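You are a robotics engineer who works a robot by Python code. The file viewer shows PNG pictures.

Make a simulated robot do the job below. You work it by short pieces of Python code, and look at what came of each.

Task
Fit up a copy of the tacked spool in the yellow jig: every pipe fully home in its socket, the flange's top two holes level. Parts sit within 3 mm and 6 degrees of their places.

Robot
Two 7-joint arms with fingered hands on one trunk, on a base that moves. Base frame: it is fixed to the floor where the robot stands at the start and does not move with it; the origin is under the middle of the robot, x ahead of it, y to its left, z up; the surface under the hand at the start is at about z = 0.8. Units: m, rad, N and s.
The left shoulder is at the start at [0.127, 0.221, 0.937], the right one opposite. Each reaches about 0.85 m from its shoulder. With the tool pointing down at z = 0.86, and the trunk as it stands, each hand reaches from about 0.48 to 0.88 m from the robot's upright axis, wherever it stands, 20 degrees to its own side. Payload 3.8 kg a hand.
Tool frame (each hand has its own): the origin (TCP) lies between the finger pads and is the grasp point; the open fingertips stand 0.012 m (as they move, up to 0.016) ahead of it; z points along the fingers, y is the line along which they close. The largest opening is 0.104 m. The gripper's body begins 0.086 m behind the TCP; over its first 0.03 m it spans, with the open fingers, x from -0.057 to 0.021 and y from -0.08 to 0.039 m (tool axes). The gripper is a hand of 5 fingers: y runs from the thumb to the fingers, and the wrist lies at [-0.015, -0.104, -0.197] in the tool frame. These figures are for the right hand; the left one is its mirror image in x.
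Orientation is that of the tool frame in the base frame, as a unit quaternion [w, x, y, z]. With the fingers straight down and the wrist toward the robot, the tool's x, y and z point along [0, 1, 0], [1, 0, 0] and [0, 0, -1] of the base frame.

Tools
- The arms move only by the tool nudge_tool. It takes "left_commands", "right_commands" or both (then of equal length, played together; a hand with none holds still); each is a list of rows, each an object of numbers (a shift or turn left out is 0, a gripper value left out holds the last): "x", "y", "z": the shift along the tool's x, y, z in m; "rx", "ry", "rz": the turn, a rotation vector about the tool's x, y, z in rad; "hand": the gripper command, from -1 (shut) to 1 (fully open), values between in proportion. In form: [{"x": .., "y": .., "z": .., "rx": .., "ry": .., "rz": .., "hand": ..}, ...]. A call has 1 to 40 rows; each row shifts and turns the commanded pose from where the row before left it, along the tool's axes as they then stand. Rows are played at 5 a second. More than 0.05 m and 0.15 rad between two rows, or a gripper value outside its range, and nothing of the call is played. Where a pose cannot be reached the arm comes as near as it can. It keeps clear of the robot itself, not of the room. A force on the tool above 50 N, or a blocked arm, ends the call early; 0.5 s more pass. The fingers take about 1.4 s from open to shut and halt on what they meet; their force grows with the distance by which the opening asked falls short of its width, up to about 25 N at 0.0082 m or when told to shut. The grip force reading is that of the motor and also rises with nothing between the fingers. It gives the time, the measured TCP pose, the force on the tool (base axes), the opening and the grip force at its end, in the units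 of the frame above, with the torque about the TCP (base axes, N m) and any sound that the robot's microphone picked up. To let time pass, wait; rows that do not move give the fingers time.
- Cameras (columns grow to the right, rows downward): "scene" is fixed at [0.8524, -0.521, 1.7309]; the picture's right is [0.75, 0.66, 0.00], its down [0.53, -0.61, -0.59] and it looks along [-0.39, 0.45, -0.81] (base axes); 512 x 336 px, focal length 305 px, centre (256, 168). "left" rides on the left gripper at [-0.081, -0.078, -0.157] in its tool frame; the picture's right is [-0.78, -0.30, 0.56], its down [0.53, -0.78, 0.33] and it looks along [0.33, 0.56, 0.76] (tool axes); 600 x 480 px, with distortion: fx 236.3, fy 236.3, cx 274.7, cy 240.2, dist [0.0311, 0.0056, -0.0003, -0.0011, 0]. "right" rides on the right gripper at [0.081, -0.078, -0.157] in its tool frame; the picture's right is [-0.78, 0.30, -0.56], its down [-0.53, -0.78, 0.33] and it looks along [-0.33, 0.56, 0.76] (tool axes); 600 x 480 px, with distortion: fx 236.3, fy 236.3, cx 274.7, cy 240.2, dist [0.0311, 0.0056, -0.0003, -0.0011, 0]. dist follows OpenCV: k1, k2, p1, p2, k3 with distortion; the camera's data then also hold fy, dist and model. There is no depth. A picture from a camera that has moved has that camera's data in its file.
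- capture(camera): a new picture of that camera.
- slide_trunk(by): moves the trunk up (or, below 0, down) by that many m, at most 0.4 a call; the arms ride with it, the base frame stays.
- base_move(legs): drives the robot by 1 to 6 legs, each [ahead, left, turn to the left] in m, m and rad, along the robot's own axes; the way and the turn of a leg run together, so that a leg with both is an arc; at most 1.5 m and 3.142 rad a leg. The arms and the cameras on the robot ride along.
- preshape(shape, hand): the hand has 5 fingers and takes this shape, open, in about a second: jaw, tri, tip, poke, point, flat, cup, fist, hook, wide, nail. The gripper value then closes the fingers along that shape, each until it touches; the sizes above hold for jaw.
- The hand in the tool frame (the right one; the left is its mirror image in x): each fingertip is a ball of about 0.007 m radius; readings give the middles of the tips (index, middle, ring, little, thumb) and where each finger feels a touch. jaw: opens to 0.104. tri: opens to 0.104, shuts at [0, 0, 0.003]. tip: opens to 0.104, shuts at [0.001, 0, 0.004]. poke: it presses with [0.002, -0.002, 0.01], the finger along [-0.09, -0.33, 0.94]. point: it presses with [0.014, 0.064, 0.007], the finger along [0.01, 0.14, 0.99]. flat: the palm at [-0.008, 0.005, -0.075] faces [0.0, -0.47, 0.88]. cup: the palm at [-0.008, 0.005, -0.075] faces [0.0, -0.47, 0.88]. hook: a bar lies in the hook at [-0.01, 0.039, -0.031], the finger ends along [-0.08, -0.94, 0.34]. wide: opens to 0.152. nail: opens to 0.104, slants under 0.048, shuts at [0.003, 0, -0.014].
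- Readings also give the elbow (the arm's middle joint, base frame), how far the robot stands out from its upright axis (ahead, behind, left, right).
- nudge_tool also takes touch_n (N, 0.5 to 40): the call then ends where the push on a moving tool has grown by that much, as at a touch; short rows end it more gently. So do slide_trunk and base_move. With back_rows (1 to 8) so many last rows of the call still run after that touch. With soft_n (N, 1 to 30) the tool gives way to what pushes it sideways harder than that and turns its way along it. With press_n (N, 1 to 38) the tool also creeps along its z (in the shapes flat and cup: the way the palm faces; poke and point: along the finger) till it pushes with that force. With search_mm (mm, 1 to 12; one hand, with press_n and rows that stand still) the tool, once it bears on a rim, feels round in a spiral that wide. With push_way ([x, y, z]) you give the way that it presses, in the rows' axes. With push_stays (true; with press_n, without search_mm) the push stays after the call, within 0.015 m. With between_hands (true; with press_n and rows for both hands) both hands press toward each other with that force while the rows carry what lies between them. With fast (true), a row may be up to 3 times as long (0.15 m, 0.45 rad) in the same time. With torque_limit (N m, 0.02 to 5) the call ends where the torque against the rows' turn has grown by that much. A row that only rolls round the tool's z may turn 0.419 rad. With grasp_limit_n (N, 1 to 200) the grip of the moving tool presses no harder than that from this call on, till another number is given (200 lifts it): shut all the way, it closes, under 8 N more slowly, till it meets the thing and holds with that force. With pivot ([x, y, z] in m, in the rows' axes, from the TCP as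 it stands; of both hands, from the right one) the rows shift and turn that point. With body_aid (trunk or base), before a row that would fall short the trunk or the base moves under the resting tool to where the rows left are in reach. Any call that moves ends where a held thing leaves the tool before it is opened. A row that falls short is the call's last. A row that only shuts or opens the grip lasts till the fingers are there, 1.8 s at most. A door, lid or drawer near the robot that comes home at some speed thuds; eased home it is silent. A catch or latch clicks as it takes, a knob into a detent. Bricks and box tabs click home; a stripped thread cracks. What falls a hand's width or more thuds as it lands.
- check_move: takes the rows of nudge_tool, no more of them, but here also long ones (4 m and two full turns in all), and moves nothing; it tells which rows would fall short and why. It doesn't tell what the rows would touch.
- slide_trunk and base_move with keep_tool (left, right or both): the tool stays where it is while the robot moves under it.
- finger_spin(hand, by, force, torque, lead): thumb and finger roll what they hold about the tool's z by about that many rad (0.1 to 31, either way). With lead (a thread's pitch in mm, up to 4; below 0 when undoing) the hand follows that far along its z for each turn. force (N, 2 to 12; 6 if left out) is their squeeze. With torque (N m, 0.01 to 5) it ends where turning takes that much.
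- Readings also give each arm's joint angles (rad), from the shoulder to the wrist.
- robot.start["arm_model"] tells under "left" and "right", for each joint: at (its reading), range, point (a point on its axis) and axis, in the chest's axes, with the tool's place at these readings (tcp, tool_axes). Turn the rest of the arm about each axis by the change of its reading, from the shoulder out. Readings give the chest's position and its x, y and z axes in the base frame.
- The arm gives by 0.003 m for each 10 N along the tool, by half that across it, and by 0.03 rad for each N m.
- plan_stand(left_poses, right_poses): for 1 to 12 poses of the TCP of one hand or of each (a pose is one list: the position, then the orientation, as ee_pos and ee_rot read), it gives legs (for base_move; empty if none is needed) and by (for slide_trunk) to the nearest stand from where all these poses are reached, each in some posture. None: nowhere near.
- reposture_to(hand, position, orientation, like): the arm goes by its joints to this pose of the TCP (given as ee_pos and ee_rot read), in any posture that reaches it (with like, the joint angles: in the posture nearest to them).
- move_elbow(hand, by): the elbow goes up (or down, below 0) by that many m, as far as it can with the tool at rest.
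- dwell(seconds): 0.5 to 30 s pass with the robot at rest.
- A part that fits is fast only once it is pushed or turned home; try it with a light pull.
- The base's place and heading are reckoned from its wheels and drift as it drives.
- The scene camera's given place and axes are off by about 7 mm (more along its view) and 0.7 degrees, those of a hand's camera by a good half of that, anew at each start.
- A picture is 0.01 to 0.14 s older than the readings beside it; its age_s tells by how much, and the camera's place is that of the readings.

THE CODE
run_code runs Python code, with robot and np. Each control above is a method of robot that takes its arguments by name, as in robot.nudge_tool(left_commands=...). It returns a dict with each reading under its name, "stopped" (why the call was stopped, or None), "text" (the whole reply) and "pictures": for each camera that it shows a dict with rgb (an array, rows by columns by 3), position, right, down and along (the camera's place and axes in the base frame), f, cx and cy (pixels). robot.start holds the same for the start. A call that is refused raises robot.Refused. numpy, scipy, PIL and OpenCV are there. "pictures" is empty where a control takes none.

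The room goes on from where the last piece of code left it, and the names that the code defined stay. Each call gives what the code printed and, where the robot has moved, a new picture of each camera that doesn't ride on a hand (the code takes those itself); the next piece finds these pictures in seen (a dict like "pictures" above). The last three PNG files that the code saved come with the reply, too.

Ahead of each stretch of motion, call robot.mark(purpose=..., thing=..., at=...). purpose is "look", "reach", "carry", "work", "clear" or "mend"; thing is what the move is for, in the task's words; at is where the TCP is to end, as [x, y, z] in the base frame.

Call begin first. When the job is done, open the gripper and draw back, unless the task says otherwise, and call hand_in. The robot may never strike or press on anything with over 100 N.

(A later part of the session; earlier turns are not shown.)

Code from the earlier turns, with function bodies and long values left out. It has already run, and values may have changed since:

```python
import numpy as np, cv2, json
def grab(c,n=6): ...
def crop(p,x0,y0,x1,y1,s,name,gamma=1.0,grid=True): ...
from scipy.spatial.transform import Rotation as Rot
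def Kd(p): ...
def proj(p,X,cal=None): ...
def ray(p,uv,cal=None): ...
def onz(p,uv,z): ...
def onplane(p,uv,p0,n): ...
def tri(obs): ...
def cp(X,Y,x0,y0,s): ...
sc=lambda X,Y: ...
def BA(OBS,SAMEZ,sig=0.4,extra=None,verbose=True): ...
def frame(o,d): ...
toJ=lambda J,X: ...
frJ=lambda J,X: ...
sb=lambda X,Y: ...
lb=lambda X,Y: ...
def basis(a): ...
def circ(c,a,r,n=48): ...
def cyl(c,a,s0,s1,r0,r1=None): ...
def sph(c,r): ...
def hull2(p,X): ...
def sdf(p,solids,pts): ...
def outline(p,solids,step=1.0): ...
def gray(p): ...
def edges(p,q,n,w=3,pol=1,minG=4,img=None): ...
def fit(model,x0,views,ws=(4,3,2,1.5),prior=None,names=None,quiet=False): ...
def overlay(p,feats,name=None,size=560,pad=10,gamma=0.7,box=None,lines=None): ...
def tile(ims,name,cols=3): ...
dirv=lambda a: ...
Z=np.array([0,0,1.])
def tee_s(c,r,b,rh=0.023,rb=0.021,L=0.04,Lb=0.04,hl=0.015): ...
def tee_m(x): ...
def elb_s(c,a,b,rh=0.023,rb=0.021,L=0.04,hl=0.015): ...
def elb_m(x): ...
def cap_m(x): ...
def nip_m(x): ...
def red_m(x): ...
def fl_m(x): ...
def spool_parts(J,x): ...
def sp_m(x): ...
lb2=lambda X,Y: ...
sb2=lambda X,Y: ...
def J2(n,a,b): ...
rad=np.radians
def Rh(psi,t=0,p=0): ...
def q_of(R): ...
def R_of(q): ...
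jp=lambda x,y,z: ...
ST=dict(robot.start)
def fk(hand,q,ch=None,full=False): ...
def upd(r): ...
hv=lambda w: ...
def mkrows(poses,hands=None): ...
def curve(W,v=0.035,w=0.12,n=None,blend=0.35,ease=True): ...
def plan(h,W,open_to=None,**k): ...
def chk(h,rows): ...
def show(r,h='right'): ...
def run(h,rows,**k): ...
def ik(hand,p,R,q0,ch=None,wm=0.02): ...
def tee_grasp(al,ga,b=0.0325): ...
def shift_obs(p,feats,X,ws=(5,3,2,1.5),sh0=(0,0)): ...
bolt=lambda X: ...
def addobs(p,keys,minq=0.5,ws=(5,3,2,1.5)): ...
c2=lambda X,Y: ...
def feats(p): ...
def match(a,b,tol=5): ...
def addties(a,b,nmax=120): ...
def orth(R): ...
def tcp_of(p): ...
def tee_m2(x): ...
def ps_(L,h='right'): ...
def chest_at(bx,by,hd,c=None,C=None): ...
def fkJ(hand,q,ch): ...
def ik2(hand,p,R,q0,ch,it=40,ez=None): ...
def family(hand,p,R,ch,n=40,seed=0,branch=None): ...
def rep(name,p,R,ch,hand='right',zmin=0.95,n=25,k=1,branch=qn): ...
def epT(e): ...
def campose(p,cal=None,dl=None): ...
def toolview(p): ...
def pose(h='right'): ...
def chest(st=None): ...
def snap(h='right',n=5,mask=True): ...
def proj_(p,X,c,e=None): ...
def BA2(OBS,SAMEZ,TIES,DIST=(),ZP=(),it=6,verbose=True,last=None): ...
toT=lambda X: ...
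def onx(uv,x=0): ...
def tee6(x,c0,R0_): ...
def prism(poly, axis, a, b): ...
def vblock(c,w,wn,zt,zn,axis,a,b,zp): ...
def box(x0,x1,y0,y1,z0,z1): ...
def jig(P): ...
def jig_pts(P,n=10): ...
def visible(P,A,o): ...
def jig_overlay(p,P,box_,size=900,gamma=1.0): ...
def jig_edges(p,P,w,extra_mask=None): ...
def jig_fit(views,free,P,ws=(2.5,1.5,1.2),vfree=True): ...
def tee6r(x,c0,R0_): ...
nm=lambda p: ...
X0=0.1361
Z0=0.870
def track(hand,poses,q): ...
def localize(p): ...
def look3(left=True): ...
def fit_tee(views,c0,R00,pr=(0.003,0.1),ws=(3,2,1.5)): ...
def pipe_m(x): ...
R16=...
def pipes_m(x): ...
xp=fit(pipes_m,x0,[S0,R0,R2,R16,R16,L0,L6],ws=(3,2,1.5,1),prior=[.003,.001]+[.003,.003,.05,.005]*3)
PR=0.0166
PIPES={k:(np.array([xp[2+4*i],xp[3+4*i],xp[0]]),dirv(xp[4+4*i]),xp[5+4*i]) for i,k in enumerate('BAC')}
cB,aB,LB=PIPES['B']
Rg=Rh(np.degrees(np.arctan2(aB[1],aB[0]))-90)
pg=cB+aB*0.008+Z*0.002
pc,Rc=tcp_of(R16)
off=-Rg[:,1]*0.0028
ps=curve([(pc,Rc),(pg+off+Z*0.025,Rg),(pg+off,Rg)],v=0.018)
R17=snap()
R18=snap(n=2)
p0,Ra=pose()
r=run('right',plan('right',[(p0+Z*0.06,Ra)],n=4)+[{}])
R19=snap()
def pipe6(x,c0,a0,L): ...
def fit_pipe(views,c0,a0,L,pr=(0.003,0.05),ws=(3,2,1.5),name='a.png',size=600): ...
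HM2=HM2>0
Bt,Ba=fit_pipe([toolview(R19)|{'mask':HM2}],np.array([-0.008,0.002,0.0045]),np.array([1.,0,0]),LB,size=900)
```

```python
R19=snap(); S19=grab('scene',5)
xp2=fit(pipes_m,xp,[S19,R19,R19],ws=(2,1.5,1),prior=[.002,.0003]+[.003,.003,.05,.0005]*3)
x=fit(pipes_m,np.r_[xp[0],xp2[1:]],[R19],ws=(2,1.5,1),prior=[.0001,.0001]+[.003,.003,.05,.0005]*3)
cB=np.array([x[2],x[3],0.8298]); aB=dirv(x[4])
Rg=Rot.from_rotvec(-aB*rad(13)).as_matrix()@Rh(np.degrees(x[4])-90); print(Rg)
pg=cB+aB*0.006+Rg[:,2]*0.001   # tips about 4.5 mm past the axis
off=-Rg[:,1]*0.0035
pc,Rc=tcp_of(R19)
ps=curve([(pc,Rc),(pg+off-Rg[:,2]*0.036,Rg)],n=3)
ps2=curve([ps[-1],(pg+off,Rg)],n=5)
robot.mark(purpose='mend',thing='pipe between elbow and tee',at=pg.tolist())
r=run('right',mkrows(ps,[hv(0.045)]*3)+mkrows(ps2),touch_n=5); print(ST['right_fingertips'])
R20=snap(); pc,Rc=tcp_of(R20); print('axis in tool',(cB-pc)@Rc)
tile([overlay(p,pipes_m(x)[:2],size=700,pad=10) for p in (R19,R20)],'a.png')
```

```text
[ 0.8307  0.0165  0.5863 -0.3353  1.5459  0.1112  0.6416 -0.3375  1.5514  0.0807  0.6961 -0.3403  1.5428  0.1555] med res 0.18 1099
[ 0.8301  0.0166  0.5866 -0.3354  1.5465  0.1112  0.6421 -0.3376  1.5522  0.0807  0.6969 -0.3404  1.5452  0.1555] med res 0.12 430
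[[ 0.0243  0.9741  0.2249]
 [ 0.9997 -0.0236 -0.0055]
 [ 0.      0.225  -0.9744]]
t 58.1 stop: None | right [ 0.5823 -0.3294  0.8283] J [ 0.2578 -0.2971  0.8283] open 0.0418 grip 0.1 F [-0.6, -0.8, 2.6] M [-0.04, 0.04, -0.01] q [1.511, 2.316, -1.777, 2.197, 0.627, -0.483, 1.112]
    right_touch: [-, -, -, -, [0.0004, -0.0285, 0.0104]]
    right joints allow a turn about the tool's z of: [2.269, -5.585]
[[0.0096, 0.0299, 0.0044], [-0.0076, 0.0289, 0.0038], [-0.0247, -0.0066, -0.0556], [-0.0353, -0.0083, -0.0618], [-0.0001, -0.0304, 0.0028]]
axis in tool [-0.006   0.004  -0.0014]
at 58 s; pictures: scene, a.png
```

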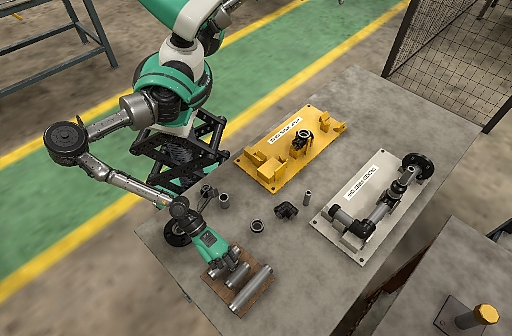

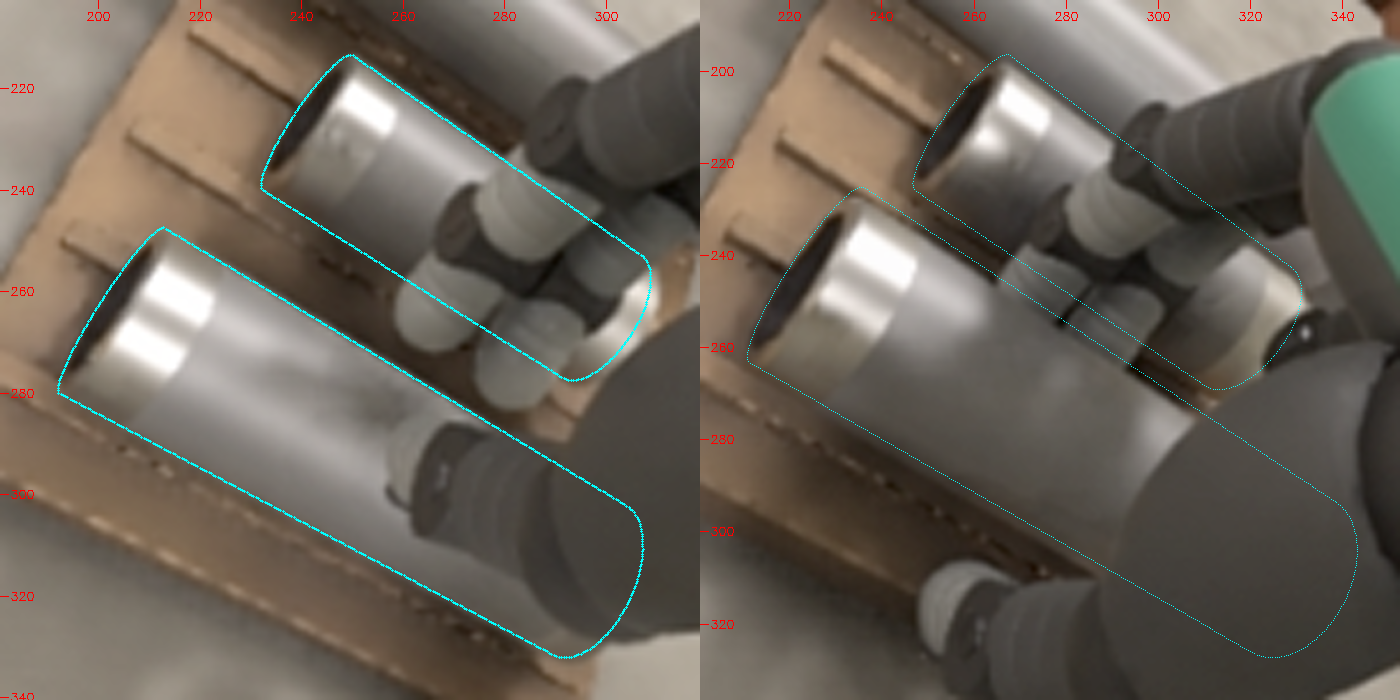

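```python
r=run('right',[{'y':0.0015,'z':-0.0005,'hand':hv(0.037)},{'y':0.001,'hand':-1},{}],grasp_limit_n=16); print(ST['right_fingertips'])
robot.mark(purpose='carry',thing='pipe between elbow and tee',at=jp(X0,0.137,Z0).tolist())
p0,Ra=pose()
r=run('right',plan('right',[(p0+Z*0.05,Ra)],n=5)+[{},{}]); print(ST['right_fingertips'])
R21=snap()
Bt,Ba=fit_pipe([toolview(R21)|{'mask':HM2}],np.array([-0.006,0.001,-0.002]),np.array([1.,0,0]),0.112,size=900); print(Bt,Ba)
```

```text
t 60.1 stop: None | right [ 0.5863 -0.3296  0.8268] J [ 0.2618 -0.297   0.8268] open 0.0295 grip 16.6 F [0.3, 1.1, -0.2] M [0.0, 0.05, 0.02] q [1.508, 2.309, -1.77, 2.189, 0.635, -0.483, 1.11]
    right_touch: [[0.0075, 0.0152, 0.0023], [-0.0091, 0.0168, 0.0013], -, -, [0.0018, -0.0148, 0.0012]]
    right joints allow a turn about the tool's z of: [2.269, -5.76]
[[0.0079, 0.0202, 0.0032], [-0.0096, 0.021, 0.0023], [-0.0252, -0.0046, -0.0662], [-0.0369, -0.0052, -0.0704], [0.0002, -0.0191, 0.0021]]
t 62.1 stop: None | right [ 0.5841 -0.3283  0.8779] J [ 0.2595 -0.2959  0.8779] open 0.0112 grip 16.1 F [0.7, -0.5, -3.0] M [0.08, -0.04, 0.0] q [1.398, 2.384, -1.573, 2.241, 0.864, -0.492, 0.991]
    left_mean force: [-0.05, -0.1, 0.37]
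    right_mean force: [-0.18, 0.15, -2.25]
    right_touch: [[0.0068, 0.0202, -0.0254], [-0.0107, 0.0054, -0.0013], [-0.0232, 0.0032, -0.0398], -, [0.0001, -0.005, -0.0107]]
    right joints allow a turn about the tool's z of: [2.269, -0.175]
[[0.0083, 0.0074, 0.0025], [-0.0087, 0.0087, 0.0019], [-0.0252, -0.0046, -0.0662], [-0.0369, -0.0052, -0.0704], [0.0028, -0.0026, -0.0008]]
[-0.0067  0.0022 -0.0007] [0.9846 0.067  0.1615]
at 62 s; pictures: scene, a.png
```

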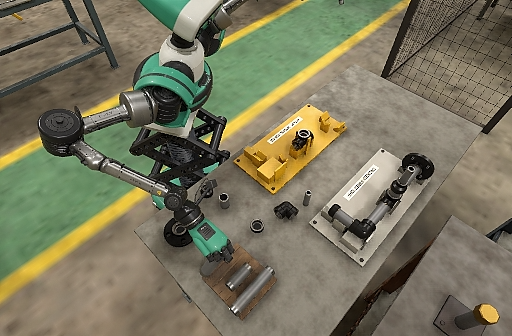

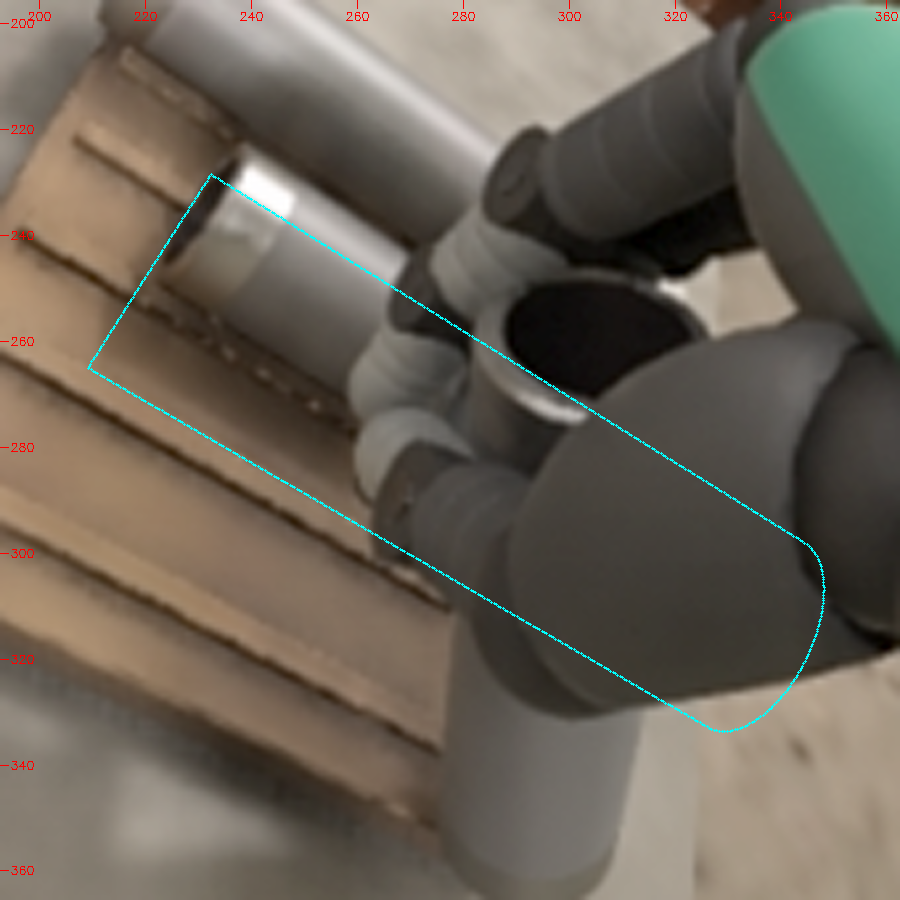

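```python
S21=grab('scene',8); L21=snap('left')
crop(S21,165,200,285,320,9,'a.png',0.7); crop(R21,180,170,420,480,3.5,'b.png',0.7)
```

```text
at 62 s; pictures: a.png, b.png
```

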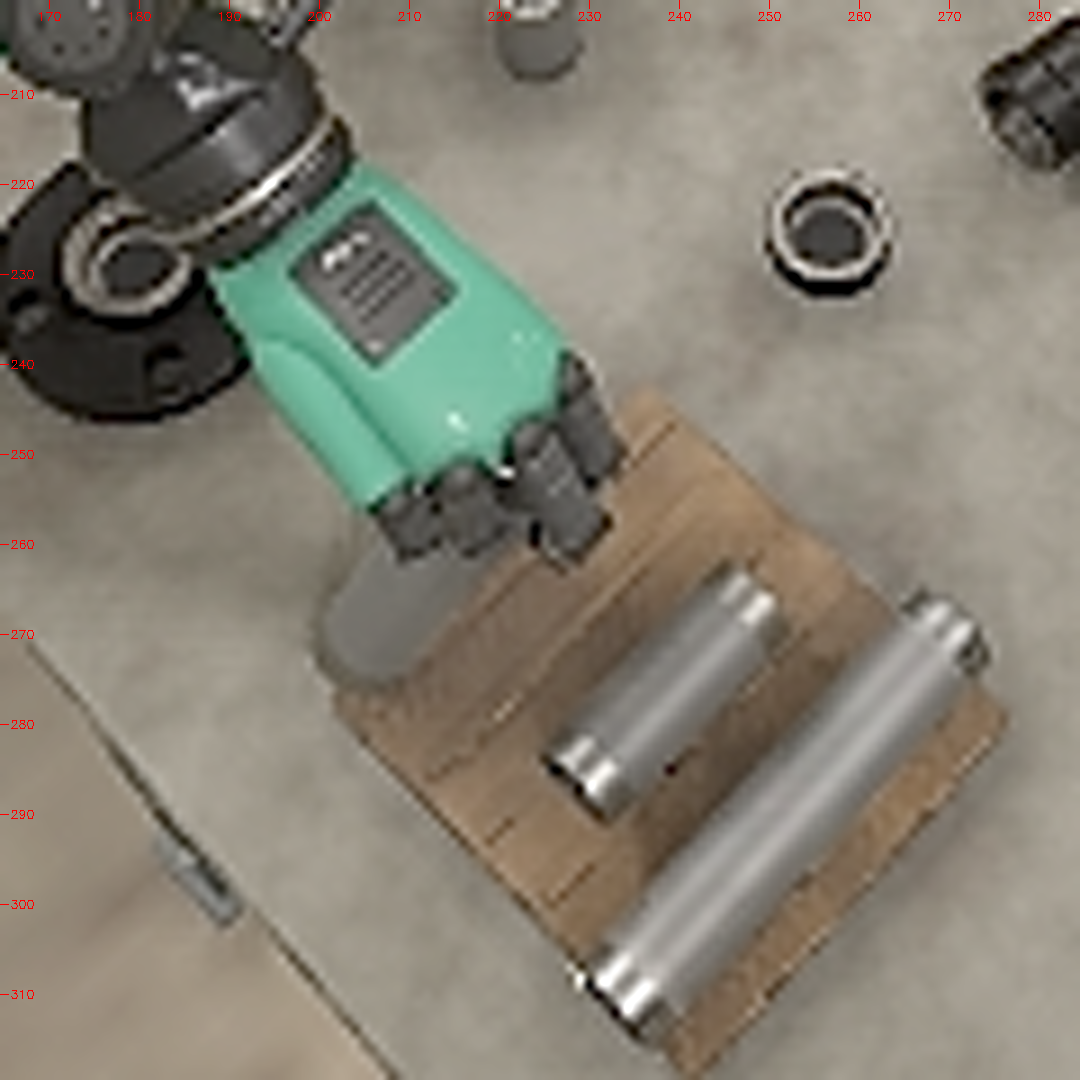

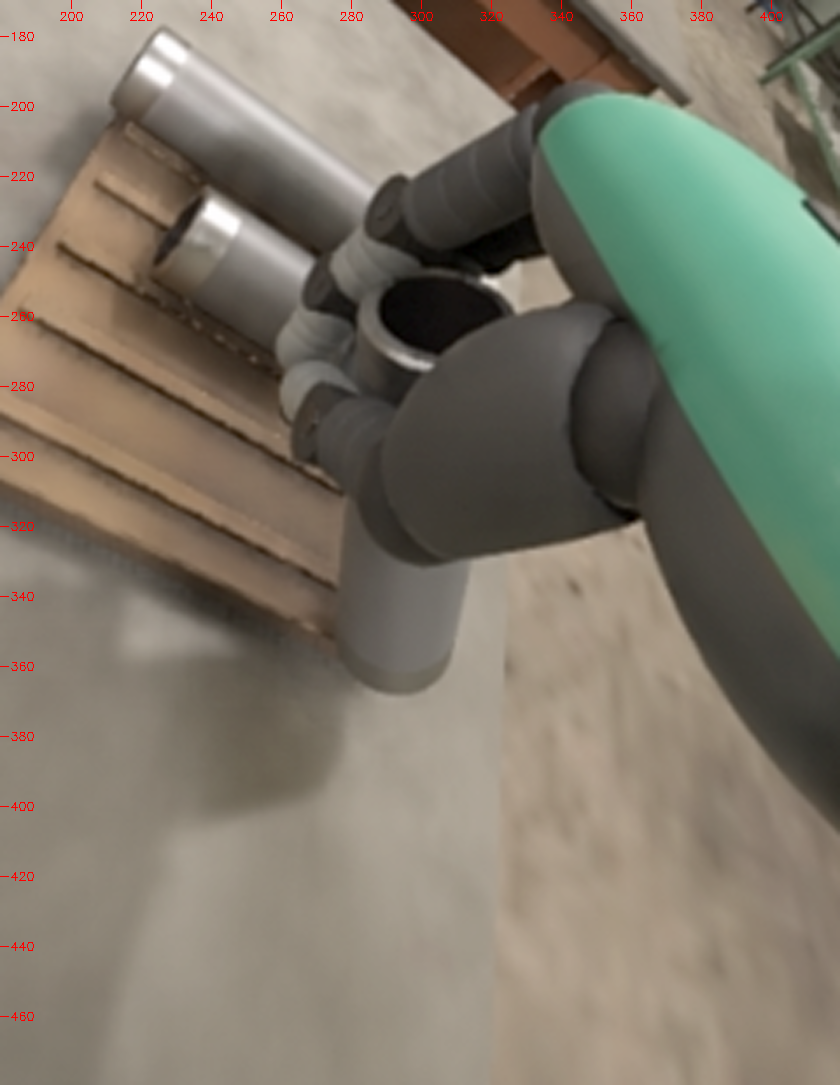

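```python
Xb,e=tri([(R21,(293,352)),(S21,(205.6,270))]); print(Xb,e)
o,v=ray(R21,(306,260)); b_=v@(o-Xb); disc=b_**2-(np.sum((o-Xb)**2)-0.112**2); Xt_=o+v*(-b_-np.sqrt(disc)); print(Xt_)
def pr_m(x,c0,a0):
    a,u,v=basis(a0); a=a+u*x[3]+v*x[4]; a/=np.linalg.norm(a); c=c0+x[:3]
    return [([cyl(c,a,-0.056,0.056,PR)],0),([circ(c+a*0.056,a,0.0132)],1,[R21n])]
M=np.zeros((480,600),np.uint8); cv2.fillPoly(M,[np.array([(262,275),(292,280),(305,268),(325,256),(350,250),(400,330),(320,334),(285,330),(262,305)])],1)
R21n=R21|{'mask':M>0}; M2=np.zeros((336,512),bool); M2[:263,:]=True
c0=(Xb+Xt_)/2; a0=Xt_-Xb
x=fit(lambda x:pr_m(x,c0,a0),np.zeros(5),[R21n,S21|{'mask':M2}],ws=(3,2,1.5),prior=[.005]*3+[.1]*2)
a,u,v=basis(a0); a=a+u*x[3]+v*x[4]; a/=np.linalg.norm(a); c=c0+x[:3]; pc,Rc=tcp_of(R21)
print('centre',c,'axis',a,'tool',(c-pc)@Rc,a@Rc,'ends',c+a*0.056,c-a*0.056,(c+a*0.056-pc)@Rc)
tile([overlay(p,pr_m(x,c0,a0),size=600,pad=16) for p in (R21,S21)],'a.png')
```

```text
[ 0.5608 -0.393   0.8342] [[-0.2, -0.3], [-1.1, -0.1]]
[ 0.581  -0.3259  0.9216]
[ 0.005  -0.0038 -0.0057 -0.0376 -0.0034] med res 0.12 245
centre [ 0.5759 -0.3632  0.8723] axis [0.2165 0.5904 0.7775] tool [-0.0345 -0.01    0.0051] [ 0.5954  0.3721 -0.7121] ends [ 0.588  -0.3301  0.9158] [ 0.5638 -0.3963  0.8287] [-0.0011  0.0108 -0.0348]
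at 62 s; pictures: a.png
```

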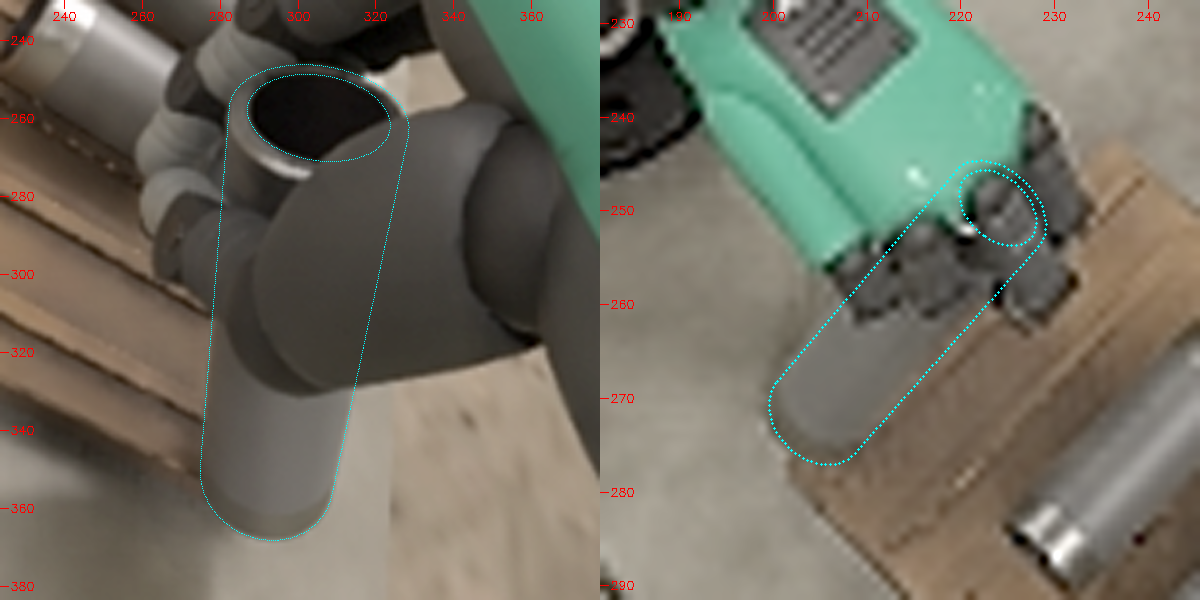

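```python
Bt=(c-pc)@Rc; Ba=a@Rc
def align(a,b):
    v=np.cross(a,b); s=np.linalg.norm(v); return Rot.from_rotvec(v/s*np.arctan2(s,a@b)).as_matrix() if s>1e-9 else np.eye(3)
def handpts(p,R):
    d={'index':[0.008,0.008,0.003],'middle':[-0.009,0.009,0.002],'thumb':[0.003,-0.003,0],'iDIP':[0.011,0.022,-0.006],'mDIP':[-0.009,0.022,-0.006],'iPIP':[0.013,0.035,-0.025],'iMCP':[0.015,0.03,-0.07],'tIP':[0.002,-0.02,-0.01],'tMP':[0.002,-0.037,-0.035],'cam':[0.081,-0.078,-0.157],'wrist':[-0.015,-0.104,-0.197]}
    return {k:np.round(p+R@np.array(v),3).tolist() for k,v in d.items()}
low=cB-aB*0.03+Z*0.002     # lower end's centre, in the groove
for roll in (0,-15,15):
    af=aB*np.cos(rad(7))+Z*np.sin(rad(7))
    Rf=Rot.from_rotvec(af*rad(roll)).as_matrix()@align(a,af)@Rc; pf=low+af*0.056-Rf@Bt
    print(roll,Rf[:,1],pf,handpts(pf,Rf))
    q2,e,pts=track('right',curve([pose(),(pf,Rf)],n=10),np.array(ST['right_joint angles'])); print(q2,e,pts[3])
    chk('right',plan('right',[(pf,Rf)],w=0.1))
```

```text
0 [0.9346 0.3391 0.1078] [ 0.5891 -0.2794  0.8191] {'index': [0.596, -0.273, 0.812], 'middle': [0.6, -0.284, 0.825], 'thumb': [0.586, -0.278, 0.817], 'iDIP': [0.606, -0.26, 0.818], 'mDIP': [0.609, -0.274, 0.832], 'iPIP': [0.612, -0.243, 0.831], 'iMCP': [0.593, -0.214, 0.861], 'tIP': [0.567, -0.278, 0.823], 'tMP': [0.543, -0.268, 0.838], 'cam': [0.453, -0.15, 0.864], 'wrist': [0.433, -0.199, 0.957]}
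[ 1.3489  1.9442 -1.7356  2.3548  0.0946 -1.1967  1.0059] 0.00010672678460982977 [ 0.2652 -0.4297  1.1225]
CHECK 11 every row is in reach
right fingertips at the last pose, as now bent (base frame): [[0.594, -0.277, 0.813], [0.598, -0.288, 0.825], [0.568, -0.26, 0.883], [0.567, -0.266, 0.894], [0.584, -0.282, 0.817]]
-15 [0.886  0.3113 0.3435] [ 0.595  -0.2796  0.8201] {'index': [0.604, -0.274, 0.815], 'middle': [0.604, -0.284, 0.829], 'thumb': [0.592, -0.278, 0.817], 'iDIP': [0.612, -0.261, 0.823], 'mDIP': [0.611, -0.275, 0.838], 'iPIP': [0.615, -0.243, 0.838], 'iMCP': [0.59, -0.214, 0.861], 'tIP': [0.573, -0.278, 0.818], 'tMP': [0.546, -0.267, 0.827], 'cam': [0.457, -0.145, 0.828], 'wrist': [0.411, -0.193, 0.913]}
[ 1.5246  1.8881 -2.0505  2.3368 -0.2928 -1.3632  1.2415] 0.00019382817666520907 [ 0.2726 -0.4287  1.0973]
CHECK 11 every row is in reach
right fingertips at the last pose, as now bent (base frame): [[0.602, -0.277, 0.816], [0.602, -0.289, 0.829], [0.559, -0.259, 0.876], [0.556, -0.265, 0.887], [0.591, -0.282, 0.818]]
15 [ 0.92    0.3689 -0.1323] [ 0.5831 -0.2793  0.8195] {'index': [0.588, -0.273, 0.811], 'middle': [0.595, -0.283, 0.822], 'thumb': [0.579, -0.278, 0.818], 'iDIP': [0.598, -0.26, 0.814], 'mDIP': [0.606, -0.274, 0.827], 'iPIP': [0.607, -0.242, 0.826], 'iMCP': [0.595, -0.214, 0.86], 'tIP': [0.563, -0.279, 0.829], 'tMP': [0.543, -0.27, 0.85], 'cam': [0.46, -0.154, 0.899], 'wrist': [0.465, -0.204, 0.994]}
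[ 1.1646  1.9586 -1.4316  2.2975  0.5326 -1.0982  0.7285] 6.501209634035948e-05 [ 0.2716 -0.4243  1.1452]
CHECK 11 every row is in reach
right fingertips at the last pose, as now bent (base frame): [[0.586, -0.276, 0.812], [0.593, -0.288, 0.822], [0.578, -0.261, 0.886], [0.581, -0.267, 0.897], [0.577, -0.282, 0.819]]
at 62 s; pictures: scene
```

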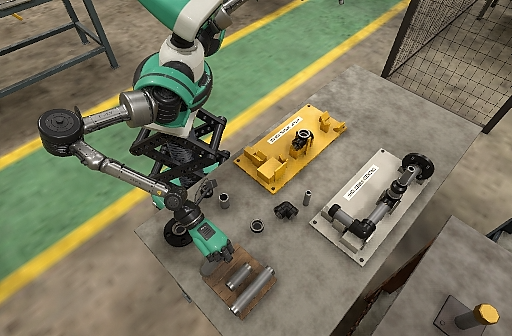

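```python
af=aB*np.cos(rad(13))+Z*np.sin(rad(13)); Rf=Rot.from_rotvec(af*rad(18)).as_matrix()@align(a,af)@Rc
l0=c-a*0.056; lt=Bt-Ba*0.056; l1=cB-aB*0.028
ps=[(pc,Rc)]
SS=[0.03,0.1,0.2,0.32,0.45,0.58,0.7,0.8,0.9,0.97,1.0]
for s in SS:
    R=Rc@Rot.from_rotvec(s*Rot.from_matrix(Rc.T@Rf).as_rotvec()).as_matrix(); aa=R@Ba; u=min(1,s/0.55)
    l=l0*(1-u)+l1*u; l[2]=np.interp(s,[0,0.1,0.55,1],[l0[2]-PR*np.sqrt(1-a[2]**2),0.821,0.819,0.814])+PR*np.sqrt(1-aa[2]**2)
    ps.append((l-R@lt,R))
print(handpts(*ps[-1]))
robot.mark(purpose='mend',thing='pipe between elbow and tee',at=ps[-1][0].tolist())
rows=mkrows(ps); r=run('right',rows[:7]+[{}],touch_n=6); rest=rows[7:]
R22=snap(); S22=grab('scene',6); p2,R2_=tcp_of(R22); R21n=R22|{'mask':M>0}
c0=p2+R2_@Bt; a0=R2_@Ba
x=fit(lambda x:pr_m(x,c0,a0),np.zeros(5),[R21n,S22],ws=(3,2,1.5),prior=[.005]*3+[.1]*2)
tile([overlay(p,pr_m(x,c0,a0),size=600,pad=26) for p in (R22,S22)],'a.png')
```

```text
{'index': [0.587, -0.269, 0.819], 'middle': [0.594, -0.281, 0.829], 'thumb': [0.578, -0.275, 0.826], 'iDIP': [0.597, -0.256, 0.823], 'mDIP': [0.605, -0.271, 0.834], 'iPIP': [0.606, -0.24, 0.837], 'iMCP': [0.596, -0.216, 0.874], 'tIP': [0.562, -0.277, 0.837], 'tMP': [0.544, -0.27, 0.86], 'cam': [0.461, -0.161, 0.924], 'wrist': [0.47, -0.221, 1.012]}
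t 65.2 stop: None | right [ 0.5924 -0.2774  0.8467] J [ 0.2643 -0.2446  0.8467] open 0.0058 grip 16.0 F [0.3, -0.7, -3.1] M [0.1, 0.0, -0.01] q [1.206, 2.103, -1.391, 2.276, 0.733, -0.848, 0.806]
    right_touch: [[0.0072, 0.0184, -0.0247], [-0.0114, 0.0067, -0.001], [-0.0231, 0.0037, -0.0388], -, [-0.0018, -0.0083, -0.0195]]
    right joints allow a turn about the tool's z of: [1.396, -2.618]
[ 0.0019 -0.0008  0.0004  0.0465 -0.0152] med res 0.35 305
at 65 s; pictures: scene, a.png
```

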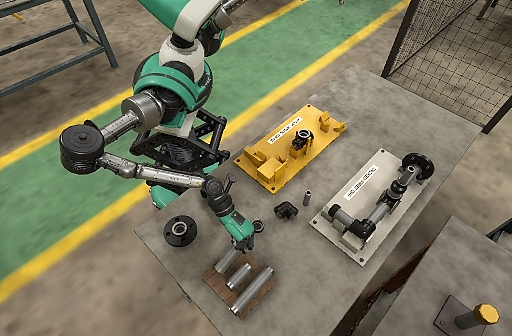

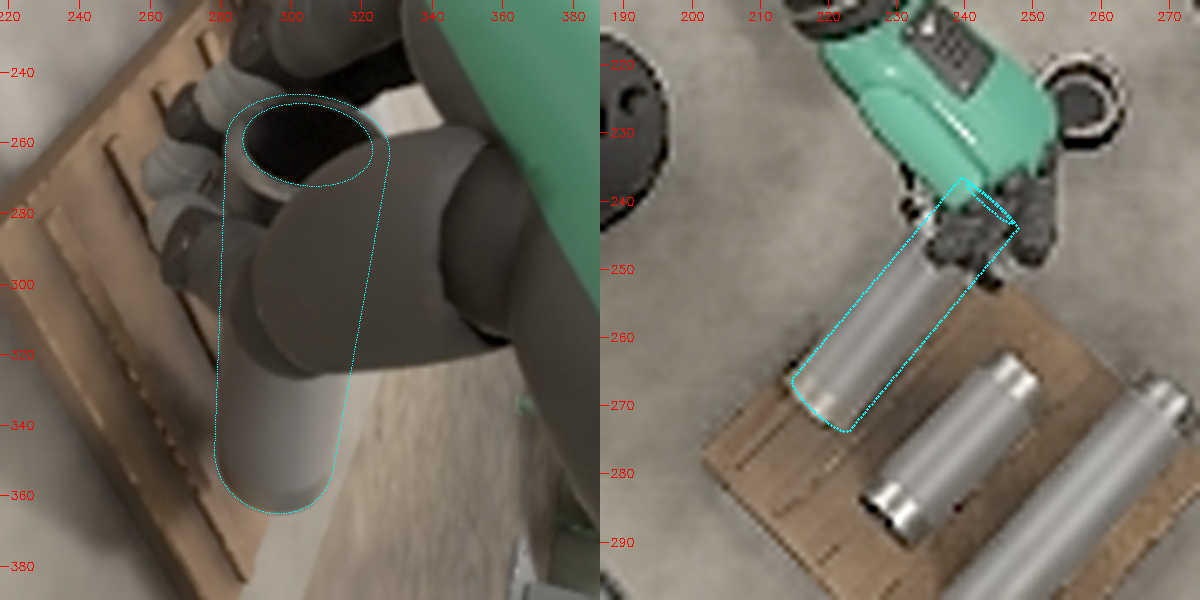

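```python
r=run('right',rest,touch_n=4)
R23=snap(); S23=grab('scene',6)
tile([crop(R23,220,200,400,390,3.3,None,0.7),crop(S23,195,215,285,310,6.6,None,0.7)],'a.png')
p2,R2_=tcp_of(R23); R21n=R23|{'mask':M>0}; c0=p2+R2_@Bt; a0=R2_@Ba
x=fit(lambda x:pr_m(x,c0,a0),x,[R21n,S23],ws=(3,2,1.5),prior=[.005]*3+[.1]*2)
aa,u,v=basis(a0); aa=aa+u*x[3]+v*x[4]; aa/=np.linalg.norm(aa); cc=c0+x[:3]; print(cc-aa*0.056,cc+aa*0.056,cB)
```

```text
t 66.9 stop: stopped in row 4 (right hand): the force on the tool changed by as much as was asked; the commanded pose now lies on the row's line, as far along as the tool got | right [ 0.5846 -0.2758  0.8297] J [ 0.2564 -0.2435  0.8297] open 0.0059 grip 16.3 F [0.4, 0.3, -0.1] M [0.12, 0.03, -0.02] q [1.131, 2.03, -1.361, 2.288, 0.674, -0.958, 0.705]
    right_touch: [[0.0082, 0.0194, -0.025], [-0.0106, 0.0066, -0.0015], [-0.0237, 0.0036, -0.0385], -, [-0.0023, -0.0093, -0.0195]]
    right joints allow a turn about the tool's z of: [1.222, -2.443]
    stopped in row 4 (right hand): the force on the tool changed by as much as was asked; the commanded pose now lies on the row's line, as far along as the tool got
[ 0.0021 -0.0005  0.0006  0.0515 -0.0123] med res 0.28 275
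[ 0.5921 -0.3628  0.8329] [ 0.5895 -0.2538  0.8582] [ 0.5866 -0.3354  0.8298]
at 67 s; pictures: scene, a.png
```

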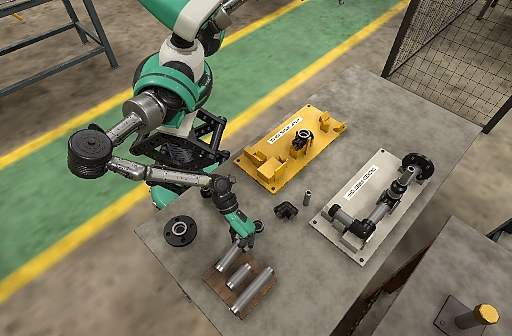

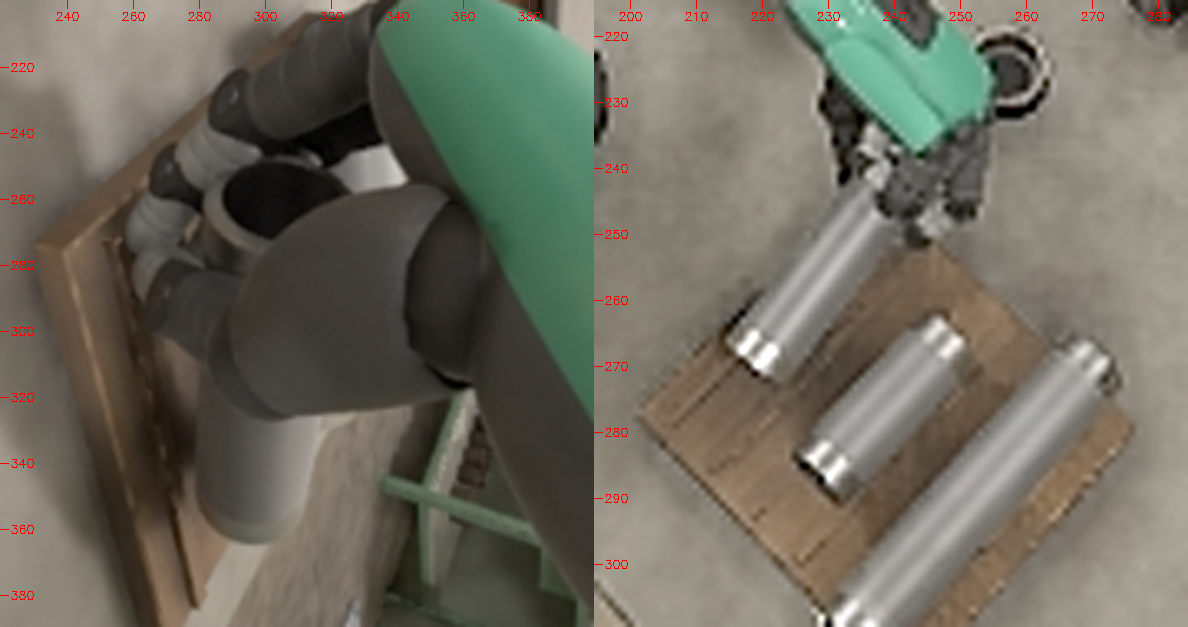

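```python
p0,Ra=pose()
ws_=[0.012,0.018,0.024,0.029,0.034,0.039,0.045,0.052,0.058]
ps=[(p0,Ra)]+[(p0+np.array([-0.003*min(1,(i+1)/3),0,0.0007*(i+1)]),Ra) for i in range(len(ws_))]
r=run('right',mkrows(ps,[hv(w) for w in ws_])+[{}])
R24=snap(); S24=grab('scene',6)
tile([crop(R24,220,200,400,390,3.3,None,0.7),crop(S24,195,215,285,310,6.6,None,0.7)],'a.png')
```

```text
t 70.0 stop: None | right [ 0.5812 -0.277   0.8348] J [ 0.2531 -0.2449  0.8348] open 0.0567 grip 0.1 F [0.1, -0.7, -1.2] M [-0.01, 0.0, 0.02] q [1.133, 2.053, -1.346, 2.3, 0.709, -0.953, 0.686]
    right joints allow a turn about the tool's z of: [1.222, -2.269]
at 70 s; pictures: scene, a.png
```

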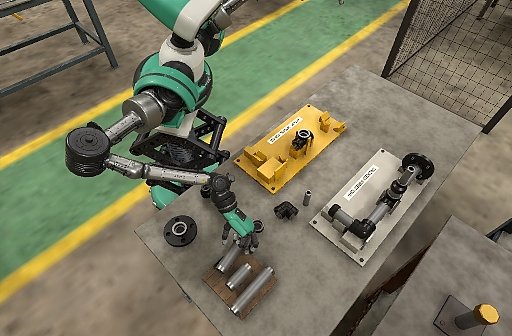

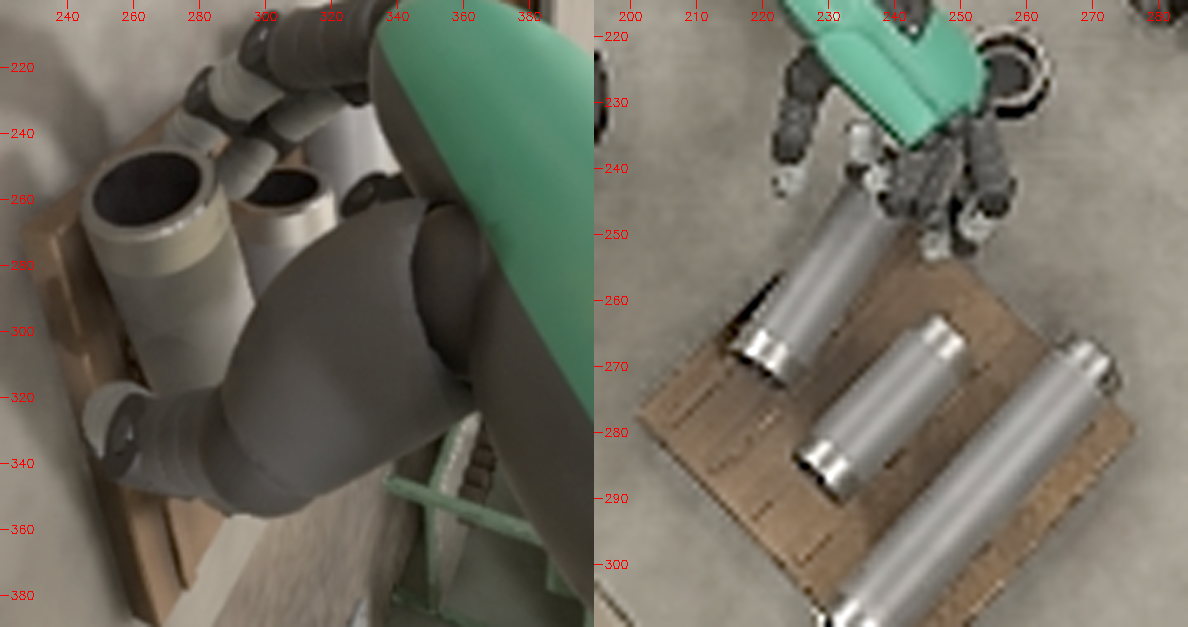

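```python
def p1_m(x): return [([cyl([x[0],x[1],x[2]],dirv(x[3]),-0.056,0.056,PR)],0)]
def p1r_m(x):
    c=np.array(x[:3]);a=dirv(x[3]); return p1_m(x)+[([circ(c+a*0.056,a,0.0132)],1,[R24])]
M2=np.zeros((336,512),bool); M2[:250,231:]=True; M2[:240]=True
xb=fit(p1r_m,[0.59,-0.308,0.829,rad(92)],[R24,S24|{'mask':M2}],ws=(4,3,2,1.5),prior=[.005,.005,.001,.1])
cB=np.array(xb[:3]); aB=dirv(xb[3])
Rg=Rot.from_rotvec(-aB*rad(11)).as_matrix()@Rh(np.degrees(xb[3])-90); pg=cB+Rg[:,2]*0.001
p0,Ra=pose()
Rm=Ra@Rot.from_rotvec(0.3*Rot.from_matrix(Ra.T@Rg).as_rotvec()).as_matrix()
rows=plan('right',[(p0+np.array([0,0.002,0.035]),Rm),(pg-Rg[:,2]*0.045,Rg)],v=0.025,w=0.11)
for i,rw in enumerate(rows): rw['hand']=hv(0.058 if i<4 else 0.047)
robot.mark(purpose='mend',thing='pipe between elbow and tee',at=pg.tolist())
r=run('right',rows)
R25=snap(); S25=grab('scene',6)
xb=fit(p1_m,xb,[R25|{'mask':HM2},R25|{'mask':HM2},S25],ws=(3,2,1.5),prior=[.005,.005,.0005,.1])
tile([overlay(p,p1_m(xb)+pipes_m(xp2)[1:2],size=700,pad=16) for p in (R25,S25)],'a.png')
```

```text
[ 0.586  -0.3056  0.8337  1.7092] med res 0.23 194
t 72.3 stop: None | right [ 0.5755 -0.3064  0.8769] J [ 0.2495 -0.2746  0.8769] open 0.0464 grip 0.0 F [0.3, -0.4, -0.4] M [0.01, 0.02, -0.04] q [1.297, 2.388, -1.517, 2.239, 1.094, -0.374, 0.731]
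    right joints allow a turn about the tool's z of: [2.443, 0.0]
[ 0.5869 -0.307   0.8332  1.7086] med res 0.19 457
at 72 s; pictures: scene, a.png
```

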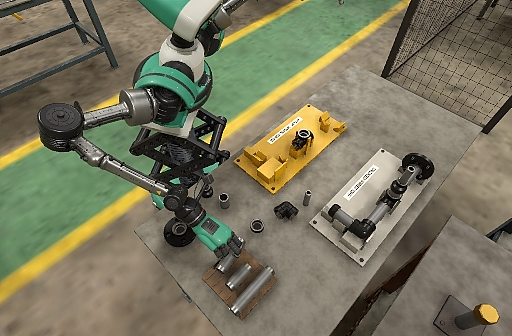

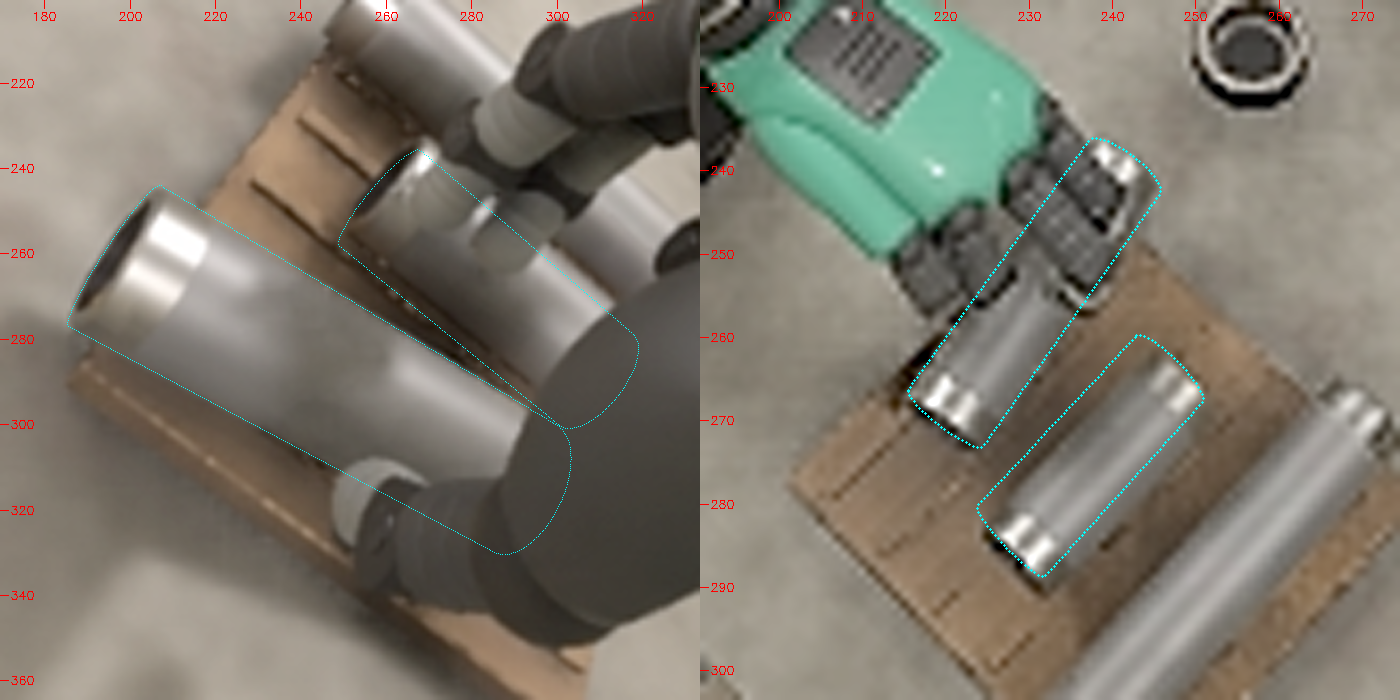

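```python
cB=np.array(xb[:3]); aB=dirv(xb[3])
Rg=Rot.from_rotvec(-aB*rad(11)).as_matrix()@Rh(np.degrees(xb[3])-90); pg=cB+Rg[:,2]*0.0015-Rg[:,1]*0.0005
pc,Rc=tcp_of(R25)
r=run('right',mkrows(curve([(pc,Rc),(pg,Rg)],n=5)),touch_n=6)
if r['stopped'] is None:
    r=run('right',[{'hand':hv(0.036)},{'hand':hv(0.027)},{},{}],grasp_limit_n=200); print(ST['right_fingertips'])
    R26=snap(n=2)
    Bt,Ba=fit_pipe([toolview(R26)|{'mask':HM2}],np.array([0,0.0,-0.002]),np.array([1.,0,0]),0.112,size=900); print(Bt,Ba)
```

```text
t 74.6 stop: None | right [ 0.5876 -0.3075  0.8315] J [ 0.2616 -0.2749  0.8315] open 0.0464 grip 0.1 F [-0.2, -0.8, -0.3] M [-0.03, 0.05, 0.0] q [1.403, 2.279, -1.684, 2.166, 0.887, -0.365, 0.838]
    right joints allow a turn about the tool's z of: [2.443, -0.175]
t 76.5 stop: None | right [ 0.5876 -0.3076  0.8316] J [ 0.2616 -0.275   0.8316] open 0.0293 grip 7.2 F [-0.9, -0.4, 0.1] M [0.03, 0.0, 0.0] q [1.403, 2.281, -1.686, 2.166, 0.885, -0.365, 0.84]
    left_mean force: [0.08, 0.0, 0.07]
    right_mean force: [-0.15, 0.07, -0.12]
    right_touch: [[0.0075, 0.0174, 0.0028], [-0.0088, 0.017, 0.0029], -, -, [0.0009, -0.0158, 0.0019]]
    right joints allow a turn about the tool's z of: [2.443, -0.175]
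[[0.0079, 0.022, 0.0031], [-0.0087, 0.0217, 0.0036], [-0.0251, -0.0067, -0.0645], [-0.0362, -0.0069, -0.0687], [0.0012, -0.0207, 0.0028]]
[-0.0014  0.0014  0.0017] [ 0.9986 -0.0004 -0.0536]
at 77 s; pictures: scene, a.png
```

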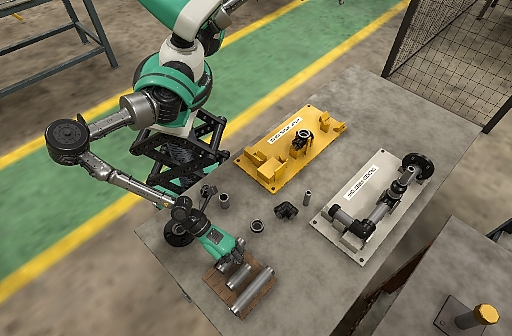

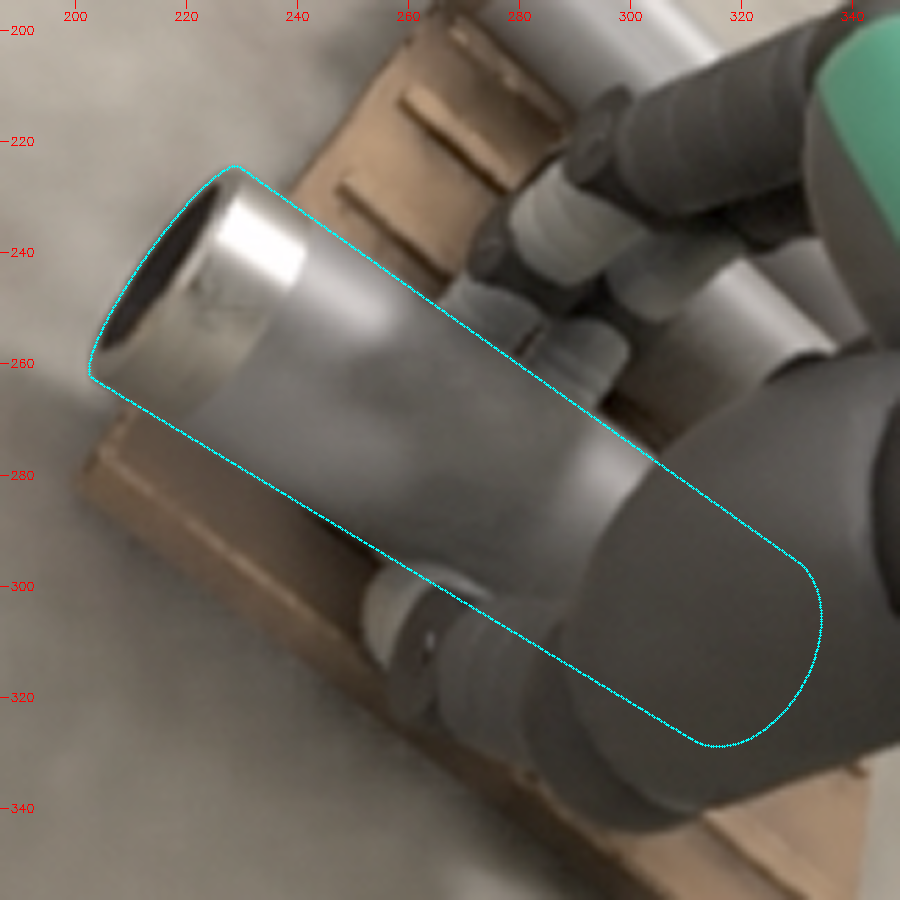

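```python
robot.mark(purpose='carry',thing='pipe between elbow and tee',at=jp(X0,0.13,Z0).tolist())
p0,Ra=pose()
ps=[(p0+Z*z,Ra) for z in (0,0.002,0.005,0.010,0.014)]
r=run('right',mkrows(ps,[hv(0.0255)]*4)+[{},{},{}]); print(ST['right_fingertips'])
R27=snap(n=2)
Bt,Ba=fit_pipe([toolview(R27)|{'mask':HM2}],np.array([0,0.0,0.0]),np.array([1.,0,0]),0.112,size=900); print(Bt,Ba)
```

```text
t 78.1 stop: None | right [ 0.5877 -0.3062  0.8458] J [ 0.2616 -0.2736  0.8458] open 0.0288 grip 10.4 F [0.3, 0.9, -1.7] M [0.0, -0.01, 0.0] q [1.363, 2.304, -1.623, 2.18, 0.963, -0.368, 0.796]
    left_mean force: [-0.17, -0.27, -0.01]
    right_mean force: [-0.23, -0.13, -2.58]
    right_touch: [[0.0079, 0.0167, 0.0033], [-0.0087, 0.0179, 0.0027], -, -, [0.0001, -0.0159, 0.0018]]
    right joints allow a turn about the tool's z of: [2.443, -0.175]
[[0.0079, 0.022, 0.0031], [-0.0087, 0.0217, 0.0036], [-0.0256, -0.0048, -0.0647], [-0.0367, -0.0063, -0.0695], [0.0012, -0.0207, 0.0028]]
[-0.0015  0.0013  0.0029] [ 0.9984  0.0064 -0.0557]
at 78 s; pictures: scene, a.png
```

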